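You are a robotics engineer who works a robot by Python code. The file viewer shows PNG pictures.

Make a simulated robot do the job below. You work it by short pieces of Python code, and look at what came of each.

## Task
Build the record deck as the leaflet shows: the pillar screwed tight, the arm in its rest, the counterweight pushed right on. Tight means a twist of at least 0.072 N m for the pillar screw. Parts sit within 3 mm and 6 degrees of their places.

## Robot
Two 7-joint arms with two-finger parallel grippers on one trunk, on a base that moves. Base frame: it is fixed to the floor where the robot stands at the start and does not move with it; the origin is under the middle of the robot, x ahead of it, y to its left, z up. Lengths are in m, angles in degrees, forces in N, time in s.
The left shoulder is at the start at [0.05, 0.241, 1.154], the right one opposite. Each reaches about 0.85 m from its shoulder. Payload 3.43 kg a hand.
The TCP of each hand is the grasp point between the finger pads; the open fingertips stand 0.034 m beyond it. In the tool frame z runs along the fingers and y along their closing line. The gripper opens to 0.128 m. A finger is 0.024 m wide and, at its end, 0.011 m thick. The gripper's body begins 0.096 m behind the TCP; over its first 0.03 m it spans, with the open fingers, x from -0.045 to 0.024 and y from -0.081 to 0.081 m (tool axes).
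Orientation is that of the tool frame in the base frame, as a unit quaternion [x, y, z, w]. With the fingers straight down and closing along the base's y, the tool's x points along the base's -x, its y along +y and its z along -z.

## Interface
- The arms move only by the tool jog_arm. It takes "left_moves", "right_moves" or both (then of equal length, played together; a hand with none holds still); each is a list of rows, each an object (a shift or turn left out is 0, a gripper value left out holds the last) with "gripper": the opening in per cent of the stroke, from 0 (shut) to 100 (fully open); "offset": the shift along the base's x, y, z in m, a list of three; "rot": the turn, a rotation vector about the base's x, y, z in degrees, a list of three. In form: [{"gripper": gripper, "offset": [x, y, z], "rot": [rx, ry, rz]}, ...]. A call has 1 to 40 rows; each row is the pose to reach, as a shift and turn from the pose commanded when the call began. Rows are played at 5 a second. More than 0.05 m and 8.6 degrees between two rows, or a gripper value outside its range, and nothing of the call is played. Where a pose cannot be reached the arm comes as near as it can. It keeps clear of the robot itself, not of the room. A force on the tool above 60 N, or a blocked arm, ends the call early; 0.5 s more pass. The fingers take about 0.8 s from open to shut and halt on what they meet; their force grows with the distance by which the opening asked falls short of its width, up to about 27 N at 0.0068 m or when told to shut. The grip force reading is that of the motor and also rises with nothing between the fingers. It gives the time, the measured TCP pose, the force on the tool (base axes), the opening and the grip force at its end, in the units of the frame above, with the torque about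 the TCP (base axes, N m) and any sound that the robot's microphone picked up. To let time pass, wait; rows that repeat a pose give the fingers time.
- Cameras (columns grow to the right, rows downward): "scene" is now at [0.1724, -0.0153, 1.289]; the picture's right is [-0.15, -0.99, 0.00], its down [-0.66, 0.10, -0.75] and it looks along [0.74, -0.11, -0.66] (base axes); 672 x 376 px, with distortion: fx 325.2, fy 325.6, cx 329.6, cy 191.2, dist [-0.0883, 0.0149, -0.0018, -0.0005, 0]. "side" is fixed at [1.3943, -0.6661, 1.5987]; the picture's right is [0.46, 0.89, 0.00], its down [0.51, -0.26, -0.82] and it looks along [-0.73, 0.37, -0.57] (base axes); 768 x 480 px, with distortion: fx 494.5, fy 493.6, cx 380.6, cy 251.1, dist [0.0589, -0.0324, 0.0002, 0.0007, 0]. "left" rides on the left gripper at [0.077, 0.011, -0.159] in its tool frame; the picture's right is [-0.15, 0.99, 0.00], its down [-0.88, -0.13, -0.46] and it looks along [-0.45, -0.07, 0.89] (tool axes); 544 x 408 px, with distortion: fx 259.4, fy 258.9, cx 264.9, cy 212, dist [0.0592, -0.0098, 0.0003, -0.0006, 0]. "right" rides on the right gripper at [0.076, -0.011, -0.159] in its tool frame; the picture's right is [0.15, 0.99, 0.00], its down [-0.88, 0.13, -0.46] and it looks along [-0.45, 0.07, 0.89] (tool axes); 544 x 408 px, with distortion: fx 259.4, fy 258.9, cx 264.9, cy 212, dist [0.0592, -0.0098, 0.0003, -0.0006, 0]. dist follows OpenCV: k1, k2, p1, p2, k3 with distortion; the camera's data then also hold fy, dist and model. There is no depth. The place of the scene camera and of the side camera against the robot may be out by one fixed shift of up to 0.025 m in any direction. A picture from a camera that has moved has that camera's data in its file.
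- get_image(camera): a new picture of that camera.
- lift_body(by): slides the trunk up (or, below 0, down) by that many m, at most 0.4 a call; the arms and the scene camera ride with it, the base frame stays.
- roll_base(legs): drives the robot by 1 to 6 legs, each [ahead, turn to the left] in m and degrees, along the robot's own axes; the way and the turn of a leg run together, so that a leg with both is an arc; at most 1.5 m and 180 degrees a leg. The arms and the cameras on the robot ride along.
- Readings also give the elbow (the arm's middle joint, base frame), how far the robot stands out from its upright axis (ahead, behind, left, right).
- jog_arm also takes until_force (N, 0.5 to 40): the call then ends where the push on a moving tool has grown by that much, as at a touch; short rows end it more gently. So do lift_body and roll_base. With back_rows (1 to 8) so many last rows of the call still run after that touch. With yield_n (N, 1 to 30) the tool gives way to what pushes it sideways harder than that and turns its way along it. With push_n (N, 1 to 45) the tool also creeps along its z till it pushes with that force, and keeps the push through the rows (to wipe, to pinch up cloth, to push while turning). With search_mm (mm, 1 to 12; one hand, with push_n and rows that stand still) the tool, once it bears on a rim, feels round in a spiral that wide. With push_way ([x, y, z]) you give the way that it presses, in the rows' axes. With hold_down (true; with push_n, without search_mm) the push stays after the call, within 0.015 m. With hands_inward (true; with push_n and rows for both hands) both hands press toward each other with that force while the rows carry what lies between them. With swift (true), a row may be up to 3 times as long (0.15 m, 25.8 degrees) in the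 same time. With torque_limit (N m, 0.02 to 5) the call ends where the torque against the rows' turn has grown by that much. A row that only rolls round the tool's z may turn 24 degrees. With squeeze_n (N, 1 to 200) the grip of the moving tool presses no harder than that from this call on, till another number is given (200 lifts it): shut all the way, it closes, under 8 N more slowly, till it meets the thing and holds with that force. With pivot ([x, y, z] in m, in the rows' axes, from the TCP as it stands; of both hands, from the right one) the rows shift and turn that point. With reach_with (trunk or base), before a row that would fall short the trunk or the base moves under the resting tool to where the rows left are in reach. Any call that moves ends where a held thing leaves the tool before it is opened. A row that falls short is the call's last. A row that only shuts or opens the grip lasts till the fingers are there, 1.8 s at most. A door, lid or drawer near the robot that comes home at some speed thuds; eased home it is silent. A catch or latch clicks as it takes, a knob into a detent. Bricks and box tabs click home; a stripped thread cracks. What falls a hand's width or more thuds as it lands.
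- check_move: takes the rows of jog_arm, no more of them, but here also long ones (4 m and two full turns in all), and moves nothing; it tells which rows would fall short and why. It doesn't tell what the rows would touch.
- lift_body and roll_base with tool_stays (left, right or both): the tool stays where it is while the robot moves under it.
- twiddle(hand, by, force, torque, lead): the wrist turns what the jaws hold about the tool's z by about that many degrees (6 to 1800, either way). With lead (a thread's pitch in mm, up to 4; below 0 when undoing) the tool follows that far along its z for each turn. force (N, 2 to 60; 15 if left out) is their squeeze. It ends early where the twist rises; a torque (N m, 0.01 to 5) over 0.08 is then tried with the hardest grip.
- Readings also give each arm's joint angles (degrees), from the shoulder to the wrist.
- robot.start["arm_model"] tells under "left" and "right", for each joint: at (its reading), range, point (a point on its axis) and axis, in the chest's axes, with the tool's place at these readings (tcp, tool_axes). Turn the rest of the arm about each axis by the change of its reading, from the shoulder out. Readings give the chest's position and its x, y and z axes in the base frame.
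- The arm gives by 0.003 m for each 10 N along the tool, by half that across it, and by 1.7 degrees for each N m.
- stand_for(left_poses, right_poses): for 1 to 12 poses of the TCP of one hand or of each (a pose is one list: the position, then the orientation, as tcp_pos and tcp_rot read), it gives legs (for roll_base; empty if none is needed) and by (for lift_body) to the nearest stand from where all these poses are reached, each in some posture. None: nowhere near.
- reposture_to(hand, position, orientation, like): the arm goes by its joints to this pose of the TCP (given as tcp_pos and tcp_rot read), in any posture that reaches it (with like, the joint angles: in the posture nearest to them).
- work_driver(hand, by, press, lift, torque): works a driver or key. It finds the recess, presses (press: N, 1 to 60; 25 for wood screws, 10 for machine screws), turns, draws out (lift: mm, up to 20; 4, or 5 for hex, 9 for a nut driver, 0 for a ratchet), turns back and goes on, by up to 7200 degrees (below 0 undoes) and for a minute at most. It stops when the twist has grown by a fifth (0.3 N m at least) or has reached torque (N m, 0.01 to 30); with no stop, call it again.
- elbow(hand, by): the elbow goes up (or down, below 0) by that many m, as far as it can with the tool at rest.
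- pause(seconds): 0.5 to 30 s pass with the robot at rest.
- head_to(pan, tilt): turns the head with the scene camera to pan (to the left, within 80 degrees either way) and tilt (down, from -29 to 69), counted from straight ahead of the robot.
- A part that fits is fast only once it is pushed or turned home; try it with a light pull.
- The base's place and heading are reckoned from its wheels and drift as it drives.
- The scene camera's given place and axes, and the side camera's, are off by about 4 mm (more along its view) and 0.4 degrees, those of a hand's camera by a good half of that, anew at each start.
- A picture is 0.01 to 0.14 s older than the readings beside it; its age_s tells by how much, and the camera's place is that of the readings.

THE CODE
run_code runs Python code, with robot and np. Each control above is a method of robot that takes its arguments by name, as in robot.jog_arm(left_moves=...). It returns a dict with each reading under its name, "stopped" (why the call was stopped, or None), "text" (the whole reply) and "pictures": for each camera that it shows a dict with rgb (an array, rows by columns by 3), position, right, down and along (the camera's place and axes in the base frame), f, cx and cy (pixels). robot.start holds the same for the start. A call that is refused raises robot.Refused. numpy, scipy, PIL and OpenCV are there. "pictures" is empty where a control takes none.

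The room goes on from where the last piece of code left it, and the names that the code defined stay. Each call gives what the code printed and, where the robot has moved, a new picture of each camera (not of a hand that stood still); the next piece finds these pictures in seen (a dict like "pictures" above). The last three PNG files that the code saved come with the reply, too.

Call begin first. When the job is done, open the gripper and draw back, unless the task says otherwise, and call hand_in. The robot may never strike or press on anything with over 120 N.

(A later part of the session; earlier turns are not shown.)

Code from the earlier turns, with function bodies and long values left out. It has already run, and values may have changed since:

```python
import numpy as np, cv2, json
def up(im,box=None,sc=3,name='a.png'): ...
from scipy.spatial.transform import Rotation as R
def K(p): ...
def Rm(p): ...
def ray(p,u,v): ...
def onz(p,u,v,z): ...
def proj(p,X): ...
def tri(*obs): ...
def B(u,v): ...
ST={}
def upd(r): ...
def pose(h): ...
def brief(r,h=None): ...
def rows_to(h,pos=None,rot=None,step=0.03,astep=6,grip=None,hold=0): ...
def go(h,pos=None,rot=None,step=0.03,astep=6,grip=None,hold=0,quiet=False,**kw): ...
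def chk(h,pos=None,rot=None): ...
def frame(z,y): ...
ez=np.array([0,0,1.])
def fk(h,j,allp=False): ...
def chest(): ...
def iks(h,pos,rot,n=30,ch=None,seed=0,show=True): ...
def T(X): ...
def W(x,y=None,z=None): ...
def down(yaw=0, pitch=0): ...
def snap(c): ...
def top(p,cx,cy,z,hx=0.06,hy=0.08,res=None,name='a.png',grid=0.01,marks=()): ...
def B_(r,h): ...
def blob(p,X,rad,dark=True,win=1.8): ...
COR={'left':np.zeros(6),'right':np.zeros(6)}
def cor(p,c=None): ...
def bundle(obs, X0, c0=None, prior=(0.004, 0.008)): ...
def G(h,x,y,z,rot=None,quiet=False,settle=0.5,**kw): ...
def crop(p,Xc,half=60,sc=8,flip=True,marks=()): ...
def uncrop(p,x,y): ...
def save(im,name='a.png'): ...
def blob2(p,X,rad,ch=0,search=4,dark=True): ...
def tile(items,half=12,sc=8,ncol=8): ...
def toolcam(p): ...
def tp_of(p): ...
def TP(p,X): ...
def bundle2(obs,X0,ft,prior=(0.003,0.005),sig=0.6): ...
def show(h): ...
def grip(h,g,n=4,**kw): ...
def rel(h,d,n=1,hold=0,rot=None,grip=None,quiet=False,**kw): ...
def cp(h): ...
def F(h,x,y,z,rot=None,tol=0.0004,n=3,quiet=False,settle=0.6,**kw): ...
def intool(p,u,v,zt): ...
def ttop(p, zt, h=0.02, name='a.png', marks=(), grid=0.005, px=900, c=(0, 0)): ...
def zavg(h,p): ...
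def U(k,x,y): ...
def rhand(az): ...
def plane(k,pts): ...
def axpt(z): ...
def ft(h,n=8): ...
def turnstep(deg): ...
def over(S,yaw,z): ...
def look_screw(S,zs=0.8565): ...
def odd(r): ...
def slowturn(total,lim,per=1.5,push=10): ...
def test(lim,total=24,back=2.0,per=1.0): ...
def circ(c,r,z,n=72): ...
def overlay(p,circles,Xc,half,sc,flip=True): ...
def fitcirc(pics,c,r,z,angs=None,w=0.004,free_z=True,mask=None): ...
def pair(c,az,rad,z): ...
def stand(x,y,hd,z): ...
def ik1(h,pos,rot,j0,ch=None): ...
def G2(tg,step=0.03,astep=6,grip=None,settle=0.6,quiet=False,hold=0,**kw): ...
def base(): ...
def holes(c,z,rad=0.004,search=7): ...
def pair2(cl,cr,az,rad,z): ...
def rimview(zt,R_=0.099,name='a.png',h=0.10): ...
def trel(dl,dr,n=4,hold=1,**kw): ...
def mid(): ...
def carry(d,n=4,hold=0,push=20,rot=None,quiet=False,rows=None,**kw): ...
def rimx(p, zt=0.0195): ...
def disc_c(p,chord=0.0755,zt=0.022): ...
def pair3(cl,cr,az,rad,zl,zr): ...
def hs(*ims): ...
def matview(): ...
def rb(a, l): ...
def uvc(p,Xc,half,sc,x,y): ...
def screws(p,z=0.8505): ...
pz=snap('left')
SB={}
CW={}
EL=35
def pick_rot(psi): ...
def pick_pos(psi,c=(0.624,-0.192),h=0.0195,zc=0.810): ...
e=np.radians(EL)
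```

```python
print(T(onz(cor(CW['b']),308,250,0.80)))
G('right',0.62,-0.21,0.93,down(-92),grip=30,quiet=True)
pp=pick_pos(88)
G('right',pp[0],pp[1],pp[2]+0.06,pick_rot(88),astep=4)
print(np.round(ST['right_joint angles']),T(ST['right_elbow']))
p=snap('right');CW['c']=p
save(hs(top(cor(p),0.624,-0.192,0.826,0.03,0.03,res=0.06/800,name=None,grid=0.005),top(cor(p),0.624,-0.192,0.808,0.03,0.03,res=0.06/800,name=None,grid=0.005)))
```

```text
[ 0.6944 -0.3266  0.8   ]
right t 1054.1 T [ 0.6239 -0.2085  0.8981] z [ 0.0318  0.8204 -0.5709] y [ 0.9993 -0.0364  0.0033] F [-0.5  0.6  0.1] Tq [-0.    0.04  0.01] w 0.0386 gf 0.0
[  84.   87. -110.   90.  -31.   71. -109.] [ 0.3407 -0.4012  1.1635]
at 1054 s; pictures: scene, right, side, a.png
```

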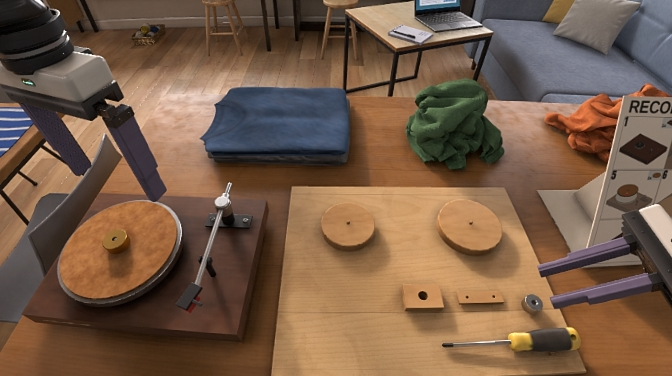

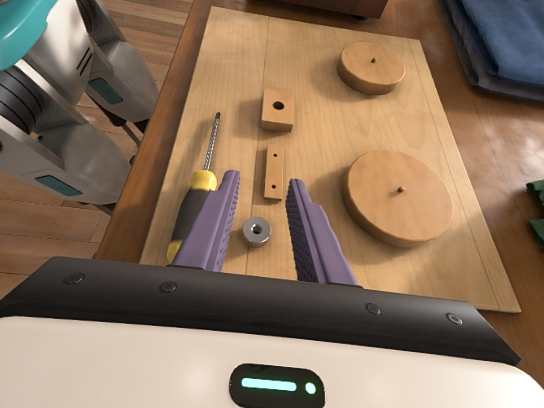

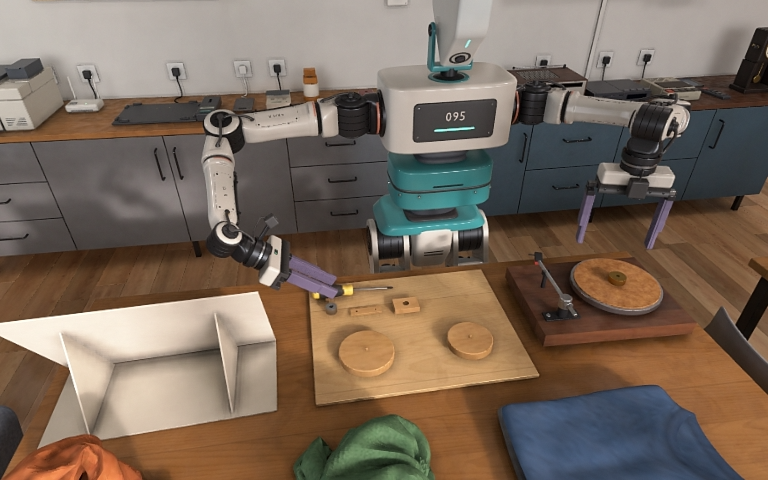

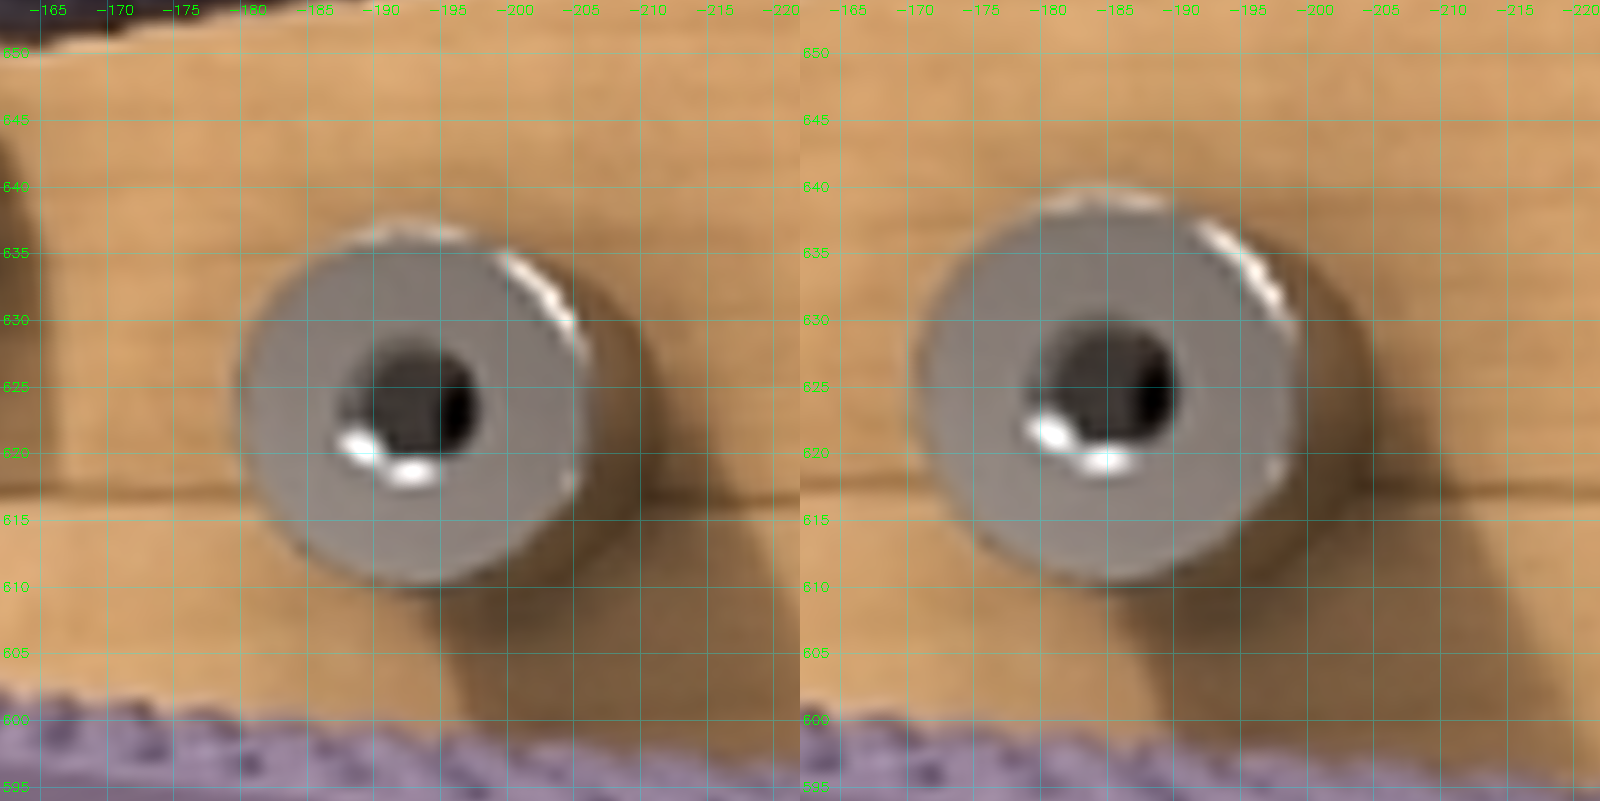

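```python
pp=pick_pos(88,(0.6236,-0.1922))
G('right',pp[0],pp[1],pp[2]+0.022,pick_rot(88),step=0.008,until_force=3)
p=snap('right');A=top(cor(p),0.624,-0.2,0.825,0.05,0.05,res=0.1/900,name=None,grid=0.005)
save(A)
```

```text
right t 1056.6 T [ 0.6205 -0.2125  0.8614] z [ 0.0318  0.8204 -0.5709] y [ 0.9993 -0.0364  0.0033] F [ 0.4 -0.6 -0.2] Tq [-0.   -0.03 -0.02] w 0.0386 gf 0.1
at 1057 s; pictures: scene, right, side, a.png
```

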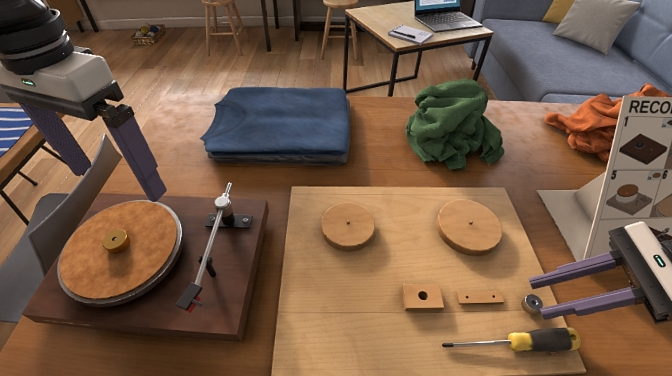

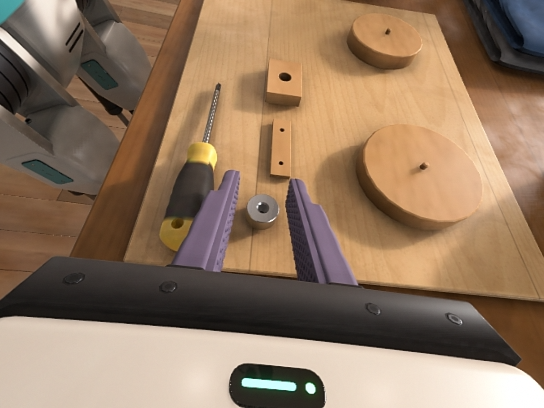

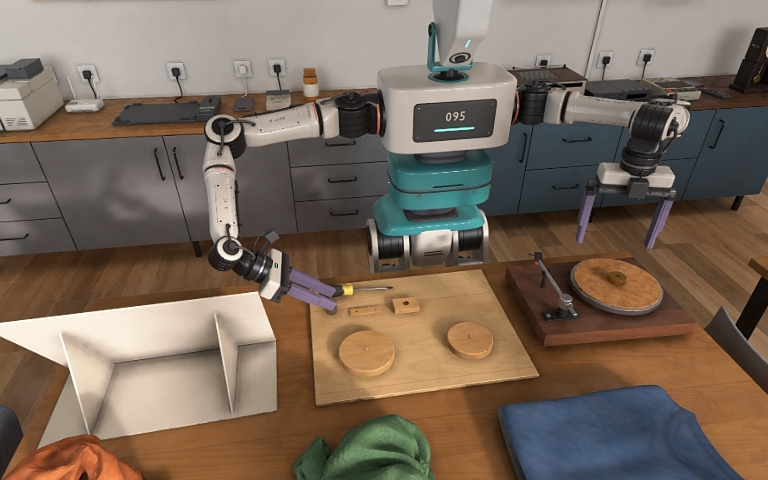

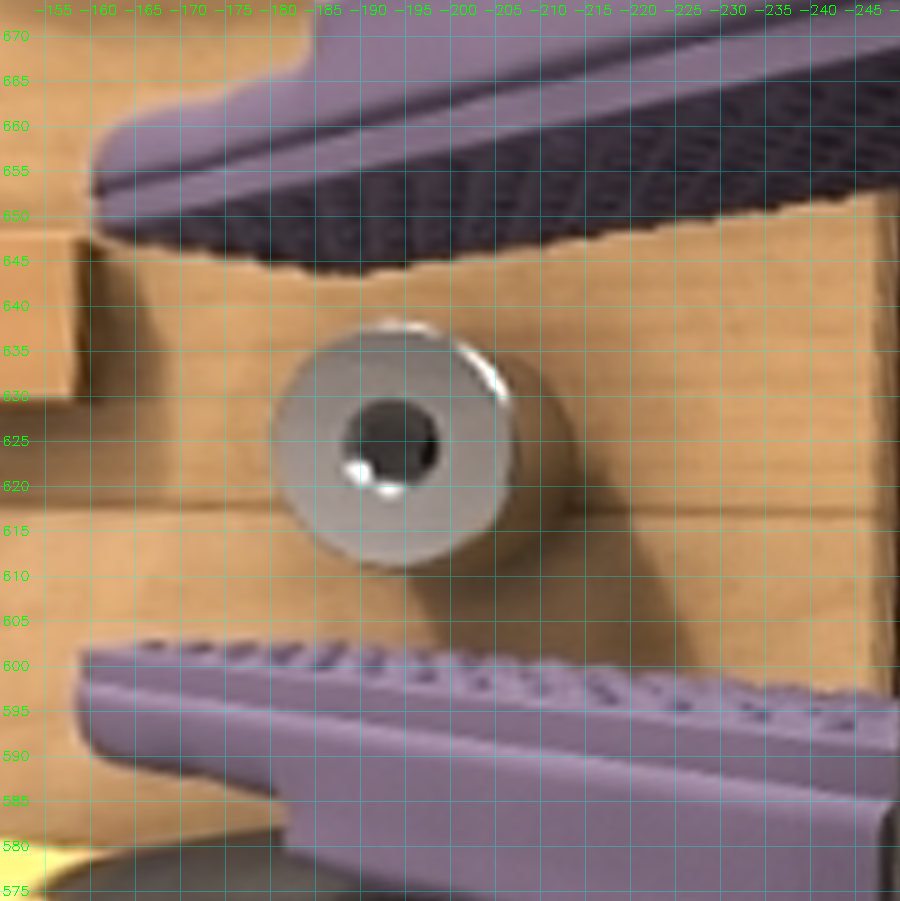

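```python
a_,b_=tp_of(p);print(T(a_),T(a_+b_.apply([-0.012,0,0.034])))
rel('right',(0.0017,0,-0.014),n=5,hold=1,until_force=3)
rel('right',(0,0,-0.014),n=14,hold=1,until_force=2.5)
rel('right',(0,0,0.0008),n=1,hold=2)
p=snap('right');a_,b_=tp_of(p);print(T(a_),T(a_+b_.apply([-0.012,0,0.034])))
A=top(cor(p),0.624,-0.2,0.825,0.04,0.04,res=0.08/900,name='a.png',grid=0.005)
```

```text
[ 0.6213 -0.2139  0.8617] [ 0.6221 -0.1929  0.8324]
right t 1058.1 T [ 0.6239 -0.2144  0.8489] z [ 0.0299  0.8215 -0.5694] y [ 0.9994 -0.0346  0.0024] F [-0.6 -0.3  0. ] Tq [-0.02  0.04  0.02] w 0.0386 gf 0.1
  > right joints allow a turn about the tool's z of: [290.0, -50.0]
right t 1061.5 T [ 0.623  -0.2129  0.837 ] z [ 0.0299  0.8215 -0.5694] y [ 0.9994 -0.0346  0.0024] F [-0.3 -0.6  0.1] Tq [-0.01 -0.    0.05] w 0.0386 gf 0.2
STOPPED stopped in row 15 (right hand): the force on the tool changed by as much as was asked; the commanded pose now lies on the row's line, as far along as the tool got
  > right joints allow a turn about the tool's z of: [300.0, -50.0]
  > stopped in row 15 (right hand): the force on the tool changed by as much as was asked; the commanded pose now lies on the row's line, as far along as the tool got
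right t 1062.2 T [ 0.6247 -0.2134  0.8385] z [ 0.0318  0.8204 -0.5709] y [ 0.9993 -0.0364  0.0033] F [ 0.1 -1.4  0.3] Tq [ 0.01 -0.01  0.01] w 0.0386 gf 0.0
  > right joints allow a turn about the tool's z of: [300.0, -50.0]
[ 0.6244 -0.2121  0.8389] [ 0.6253 -0.1911  0.8096]
at 1062 s; pictures: scene, right, side, a.png
```

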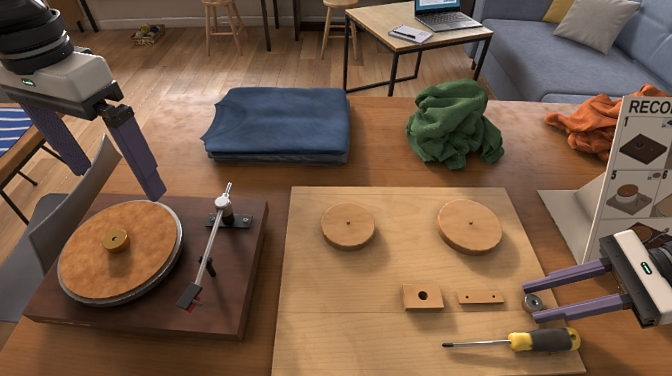

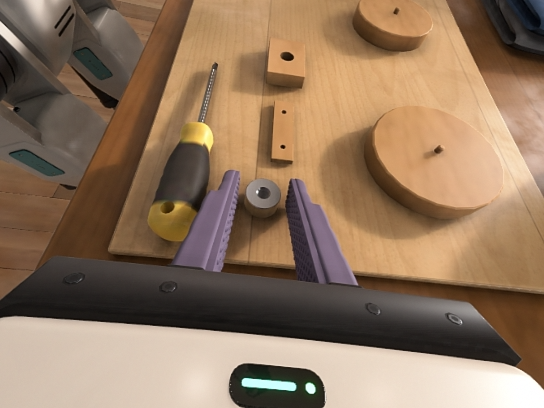

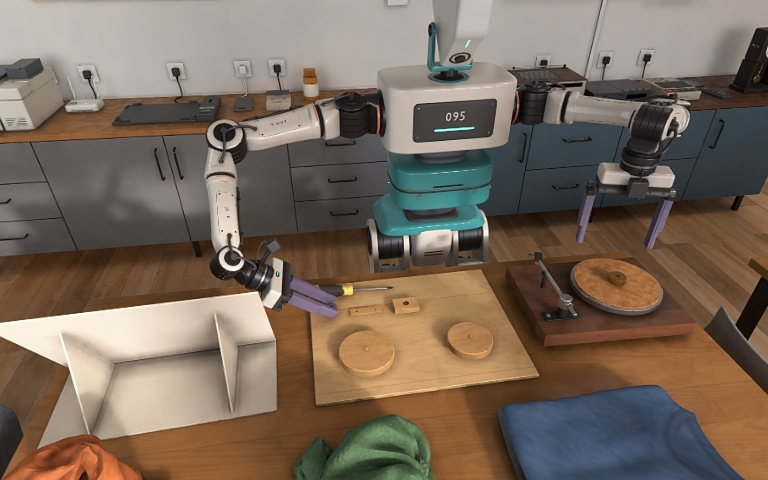

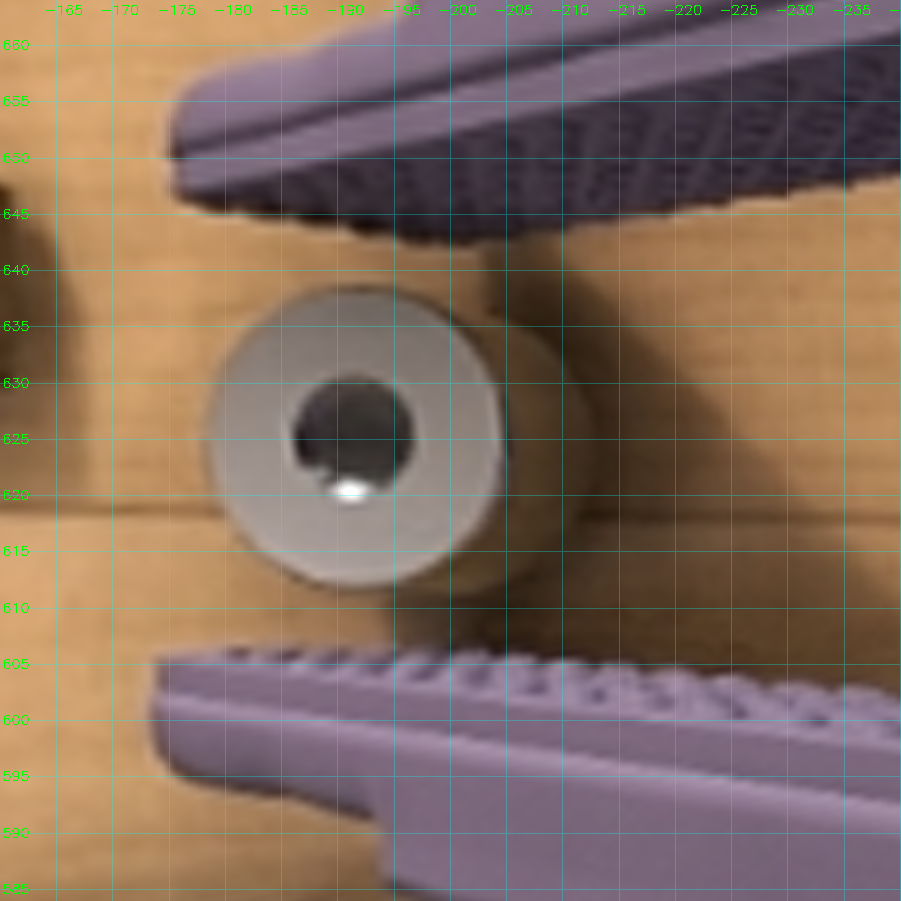

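```python
rel('right',(0,0.0018,0),n=2,hold=2,quiet=True)
grip('right',0,n=5,squeeze_n=7)
grip('right',0,n=3,squeeze_n=200)
pg=snap('right');ag,bg=tp_of(pg);print(T(ag),T(bg.apply([0,0,1])))
A=top(cor(pg),0.624,-0.195,0.825,0.03,0.03,res=0.06/900,name=None,grid=0.005)
rel('right',(0,0,0.03),n=6,hold=2)
p=snap('right');q=dict(pg);q['rgb']=p['rgb']
Bm=top(cor(q),0.624,-0.195,0.825,0.03,0.03,res=0.06/900,name=None,grid=0.005);save(hs(A,Bm))
```

```text
right t 1065.5 T [ 0.6224 -0.2113  0.8388] z [ 0.0318  0.8204 -0.5709] y [ 0.9993 -0.0364  0.0033] F [-0.1  0.1  0.6] Tq [-0.   -0.03 -0.01] w 0.0275 gf 7.9
  > right joints allow a turn about the tool's z of: [300.0, -50.0]
right t 1066.2 T [ 0.6225 -0.2114  0.8388] z [ 0.0332  0.8198 -0.5717] y [ 0.9993 -0.0372  0.0048] F [ 0.8 -0.2 -1. ] Tq [ 0.01 -0.03  0.02] w 0.0269 gf 25.5
  > right joints allow a turn about the tool's z of: [300.0, -50.0]
[ 0.6228 -0.2102  0.8391] [ 0.032   0.8205 -0.5708]
right t 1067.9 T [ 0.6225 -0.2111  0.8679] z [ 0.0318  0.8204 -0.5709] y [ 0.9993 -0.0364  0.0033] F [ 0.3 -0.  -1. ] Tq [-0.01 -0.01  0.01] w 0.0269 gf 24.8
  > right joints allow a turn about the tool's z of: [290.0, -60.0]
at 1068 s; pictures: scene, right, side, a.png
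```

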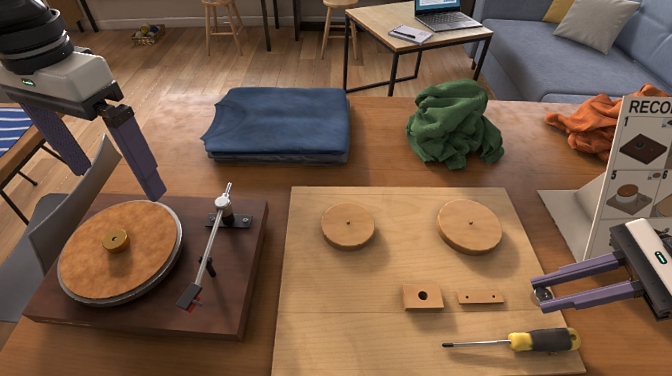

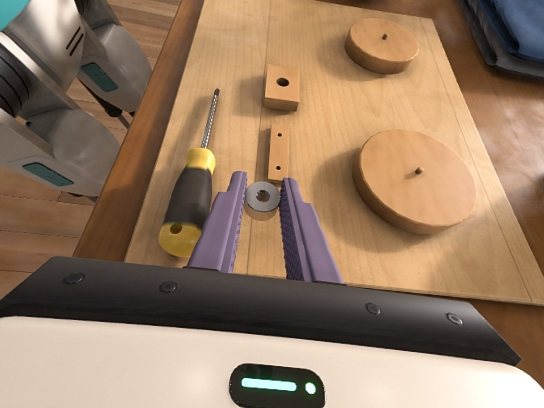

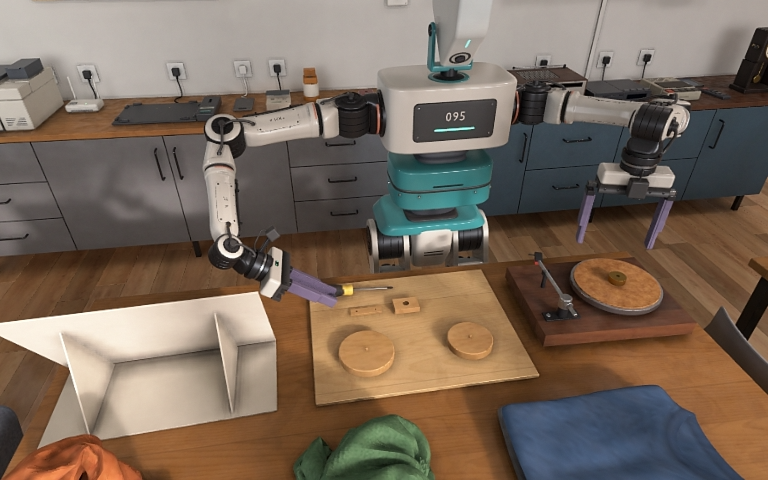

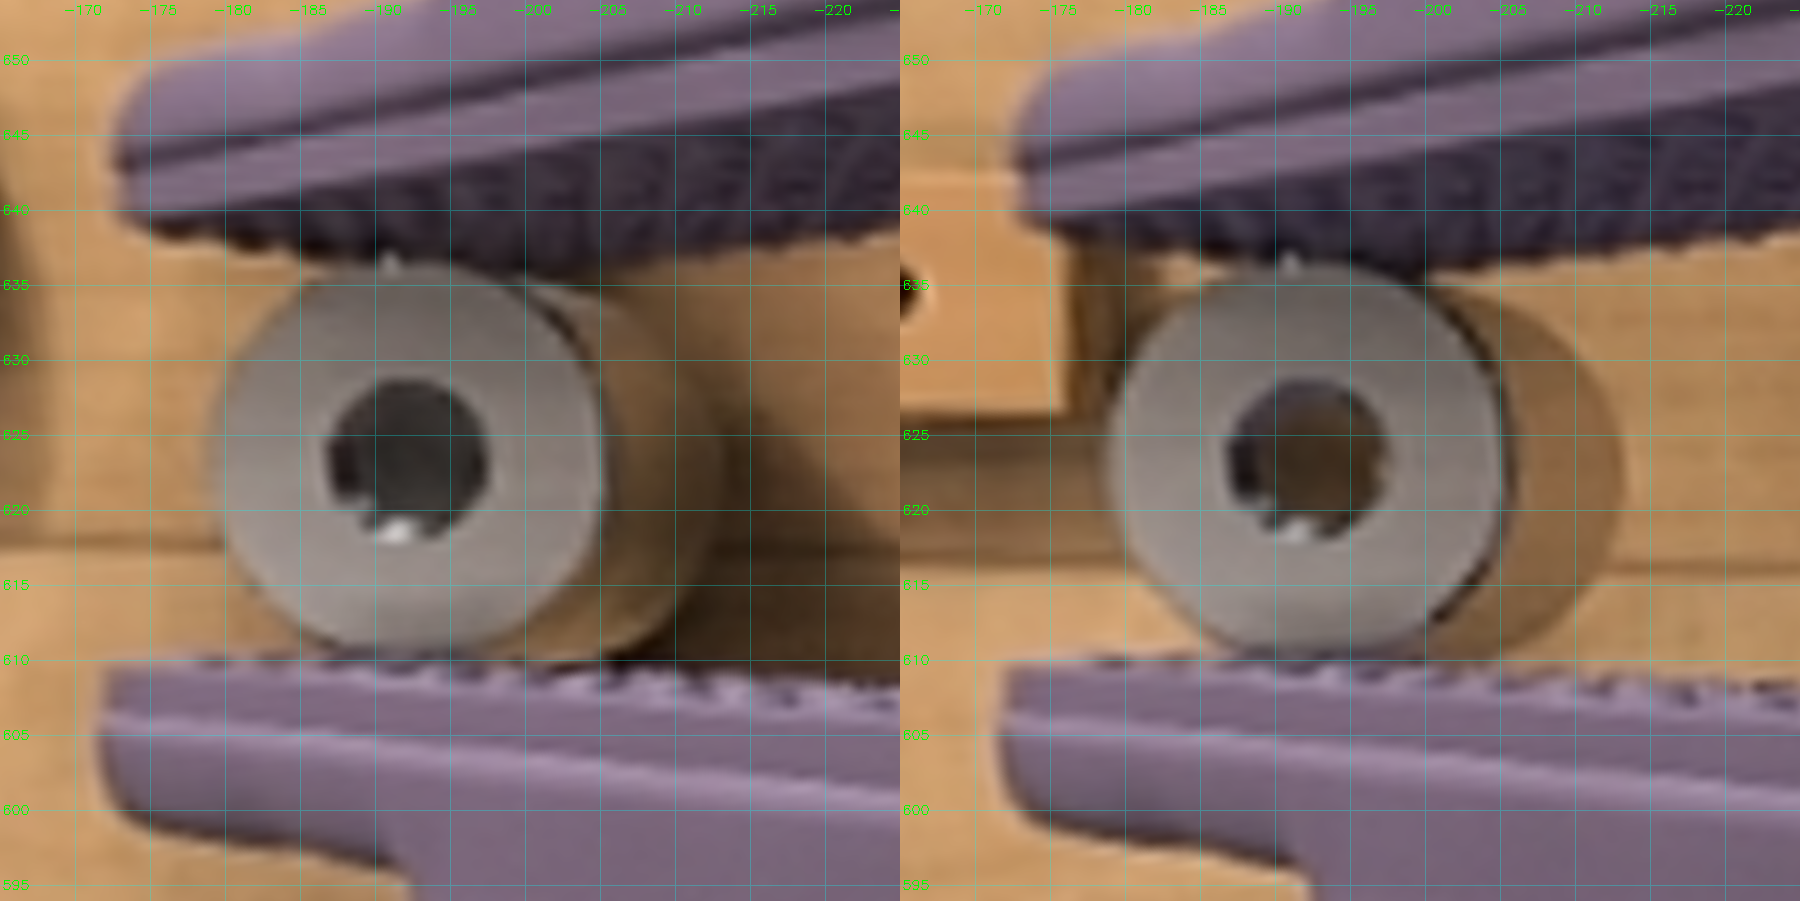

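```python
HM=bg.inv().apply(W(0.6234,-0.1922,0.8245)-ag);NA=bg.inv().apply(ez);print(HM,NA)
G('right',0.63,-0.18,0.97,pick_rot(88),quiet=True)
G('right',0.68,-0.10,0.99,down(-80),quiet=True,astep=5)
G('right',0.76,-0.02,1.0,down(-28),quiet=True,astep=5)
print(np.round(ST['right_joint angles']))
G('left',0.70,0.45,1.05,down(-60),quiet=True)
r=upd(robot.roll_base(legs=[[0,25]]));print(odd(r),base());show('left');show('right')
```

```text
[-0.0017 -0.0001  0.0232] [ 0.8211  0.0044 -0.5708]
[102.  34. -96.  90. -81.  91. -97.]
[] (np.float64(0.2620817431797808), np.float64(0.15179963732449242), 24.86)
left t 1080.5 T [0.5309 0.609  1.0494] z [ 0.0003  0.002  -1.    ] y [0.5707 0.8211 0.0018] F [-0.1  0.6 -0.1] Tq [ 0.01 -0.01  0.  ] w 0.128 gf 0.2
right t 1080.5 T [0.7856 0.2086 1.0002] z [ 0.0022 -0.0017 -1.    ] y [ 0.0479  0.9989 -0.0016] F [ 1.  -0.5 -0.8] Tq [-0.03  0.    0.04] w 0.0269 gf 25.7
at 1080 s; pictures: scene, right, left, side
```

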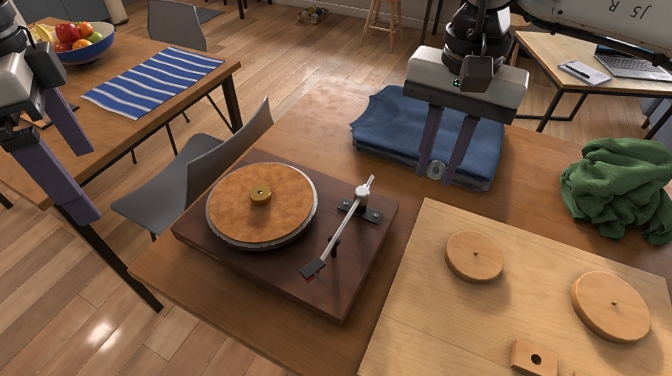

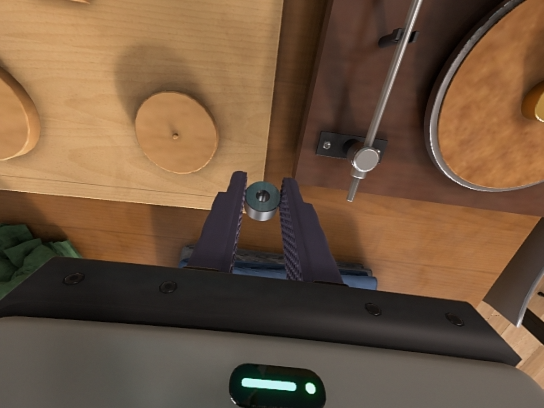

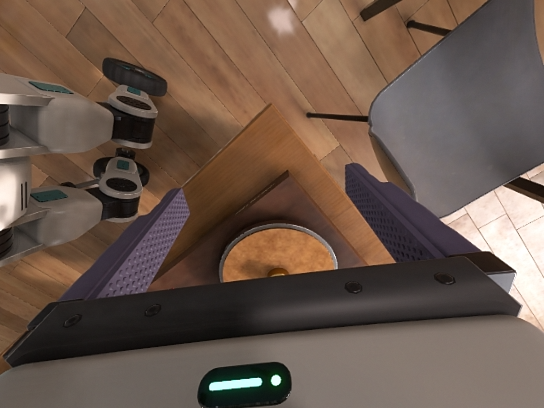

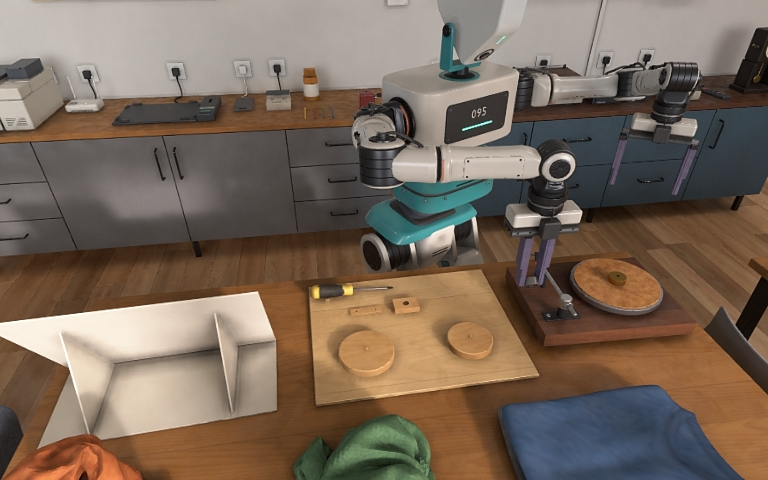

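```python
SC={}
G('right',0.885,0.309,0.97,down(-2.8),quiet=True)
G('right',0.885,0.309,0.93,down(-2.8));SC['a']=snap('right')
RP=down(-2.8,34.8)
def GH(x,y,z,rot=None,**kw):
    rot=rot or RP;P=np.array([x,y,z])-T(rot.apply(HM));return G('right',*P,rot,**kw)
GH(0.86,0.309,0.915,quiet=True,astep=4)
GH(0.847,0.309,0.887,step=0.01);SC['b']=snap('right')
a_,b_=tp_of(SC['b']);print(T(a_+b_.apply(HM)),T(b_.apply(NA)))
Xs=W(0.815,0.31,0.886)
save(hs(*[crop(SC[k],Xs,45,10) for k in 'ab']))
```

```text
right t 1083.7 T [0.8842 0.3107 0.9299] z [-0.0025  0.0037 -1.    ] y [0.0459 0.9989 0.0036] F [ 0.1  0.  -0.5] Tq [ 0.02 -0.02  0.03] w 0.0269 gf 25.5
right t 1088.0 T [0.832  0.3074 0.9046] z [ 0.5674 -0.0247 -0.8231] y [0.0507 0.9987 0.005 ] F [-0.4 -0.1 -0.6] Tq [ 0.   -0.01  0.02] w 0.0269 gf 25.4
[0.8456 0.3073 0.8867] [-0.9984  0.0565  0.0029]
at 1088 s; pictures: scene, right, side, a.png
```

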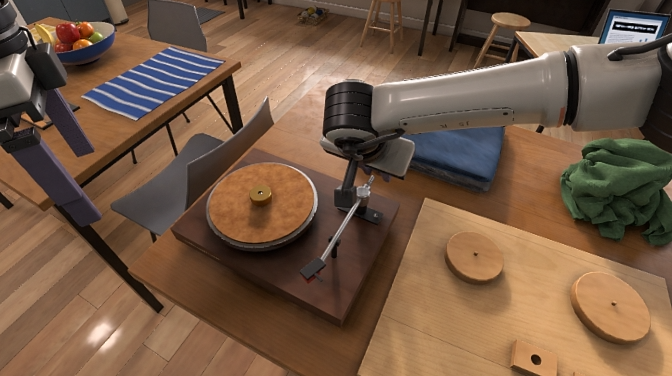

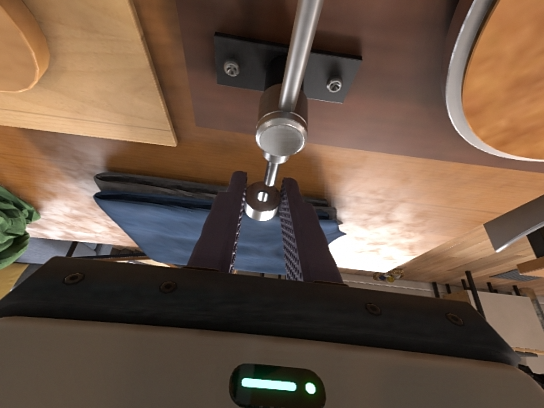

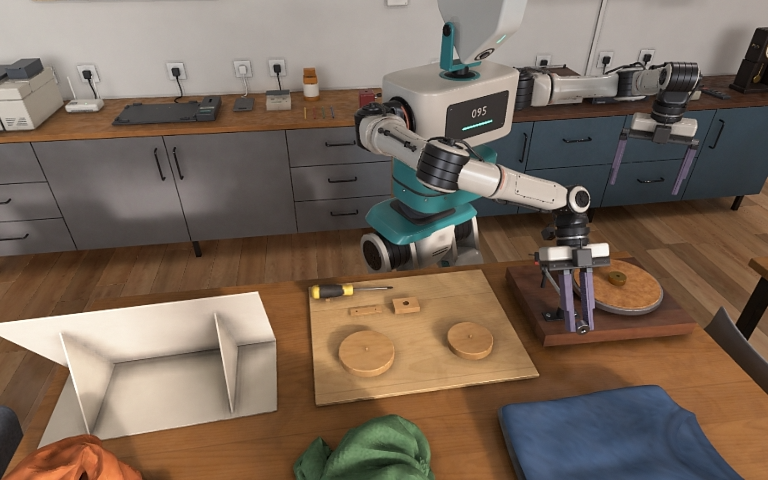

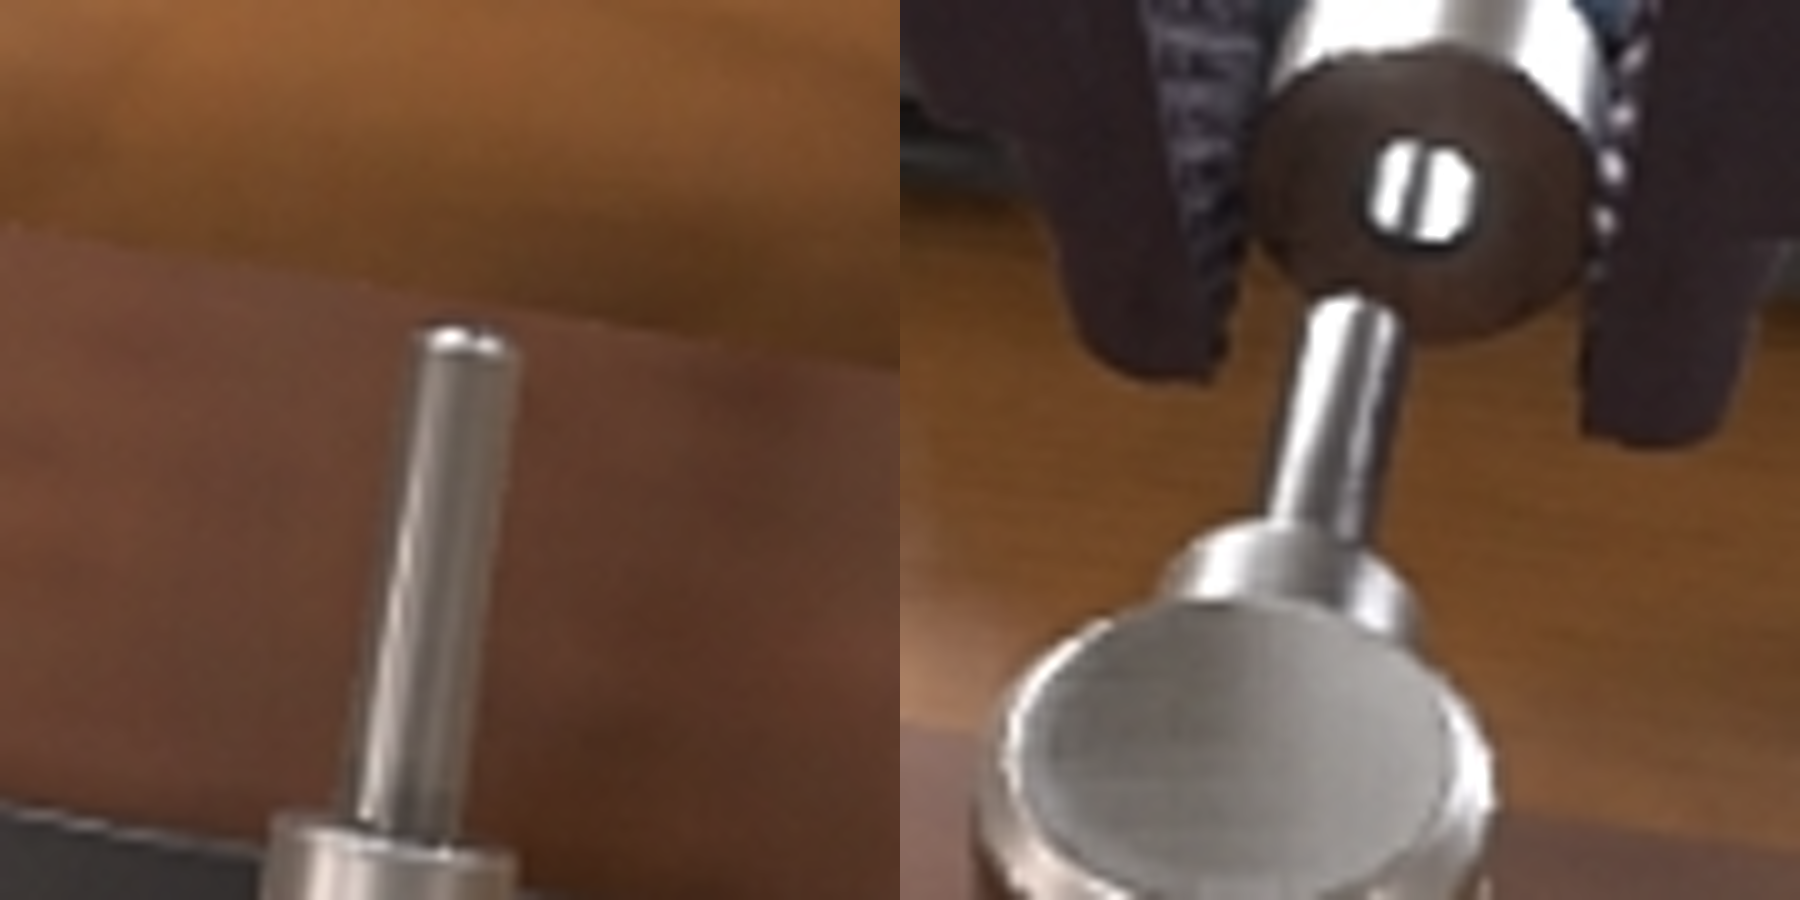

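```python
X,e=tri(uvc(SC['a'],Xs,45,10,468,333),uvc(SC['b'],Xs,45,10,455,326));print('tip',T(X),e);TIP=T(X)
def ring(c,n,r,k=48):
    n=np.array(n,float);n/=np.linalg.norm(n);u=np.cross(n,[0,0,1.]);
    if np.linalg.norm(u)<1e-3:u=np.array([1.,0,0])
    u/=np.linalg.norm(u);v=np.cross(n,u);t=np.linspace(0,2*np.pi,k,endpoint=False)
    return np.array([W(*(np.array(c)+r*(np.cos(a)*u+np.sin(a)*v))) for a in t])
def ov(p,Xc,half,sc,rings,flip=True):
    im=crop(p,Xc,half,sc,flip=False);u0,v0=p['lastcrop'][:2];q=cor(p) if p.get('cam') in COR else p
    for rg,col in zip(rings,[(255,0,0),(0,255,0),(0,128,255),(255,255,0),(255,0,255),(0,255,255)]*3):
        for u,v in proj(q,rg): cv2.circle(im,(int(round((u-u0+.5)*sc-.5)),int(round((v-v0+.5)*sc-.5))),1,col,-1)
    return im[::-1,::-1].copy() if flip else im
AX=np.array([-np.cos(np.radians(2.8)),np.sin(np.radians(2.8)),0])
def rings_for(p,tip):
    a_,b_=tp_of(p);hm=T(a_+b_.apply(HM));n=T(b_.apply(NA))
    return [ring(tip+0.001*AX,AX,0.0036),ring(tip+0.030*AX,AX,0.008),ring(tip+0.030*AX,AX,0.0036),ring(hm,n,0.0135),ring(hm,n,0.0054),ring(hm-0.0165*n,n,0.0135)]
save(hs(*[ov(SC[k],Xs,45,10,rings_for(SC[k],TIP)) for k in 'ab']))
save(top(cor(SC['a']),0.79,0.311,TIP[2],0.045,0.03,res=0.09/900,name=None,grid=0.005),'b.png')
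```

```text
tip [0.8219 0.3097 0.8906] [0.0007, 0.0007]
at 1088 s; pictures: a.png, b.png
```

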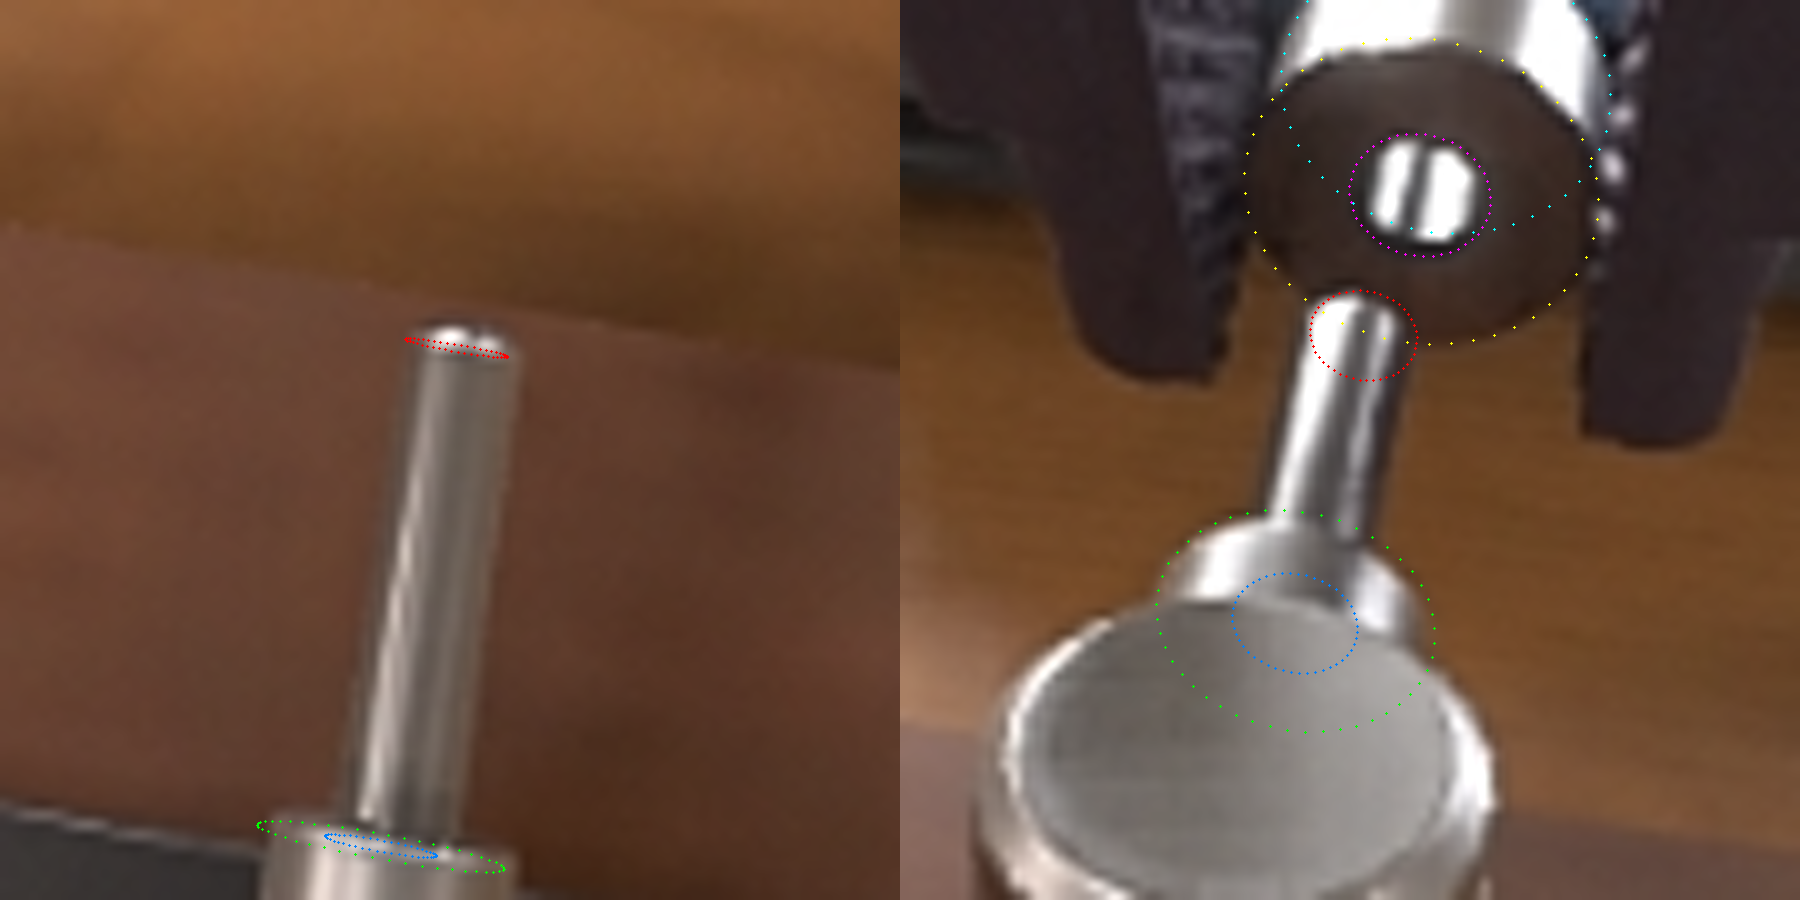

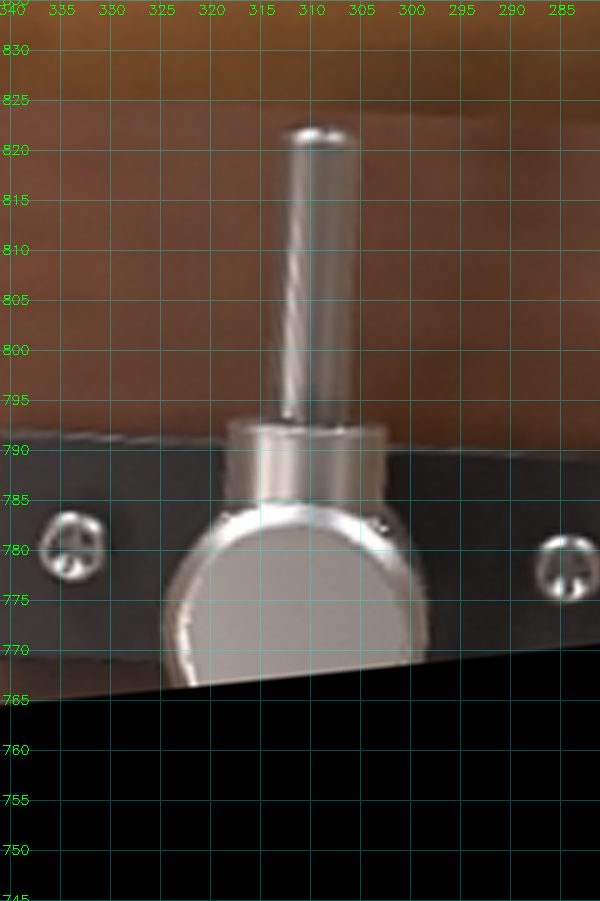

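```python
a_,b_=tp_of(SC['b']);hm=T(a_+b_.apply(HM))
tgt=np.array([0.8219,0.3104,0.8903])-0.005*AX
rel('right',tgt-hm,n=6,hold=3)
p=snap('right');a_,b_=tp_of(p);hm=T(a_+b_.apply(HM));n=T(b_.apply(NA));print(hm,n)
save(hs(crop(p,W(*hm),30,15),ov(p,W(*hm),30,15,rings_for(p,np.array([0.8219,0.3104,0.8903])))))
```

```text
right t 1089.9 T [0.8142 0.3102 0.908 ] z [ 0.5674 -0.0247 -0.8231] y [0.0507 0.9987 0.005 ] F [ 0.3 -0.  -1.2] Tq [ 0.01 -0.01  0.01] w 0.0269 gf 25.2
  > right joints allow a turn about the tool's z of: [270.0, -110.0]
[0.8277 0.3097 0.8899] [-0.9985  0.0554  0.0028]
at 1090 s; pictures: scene, right, side, a.png
```

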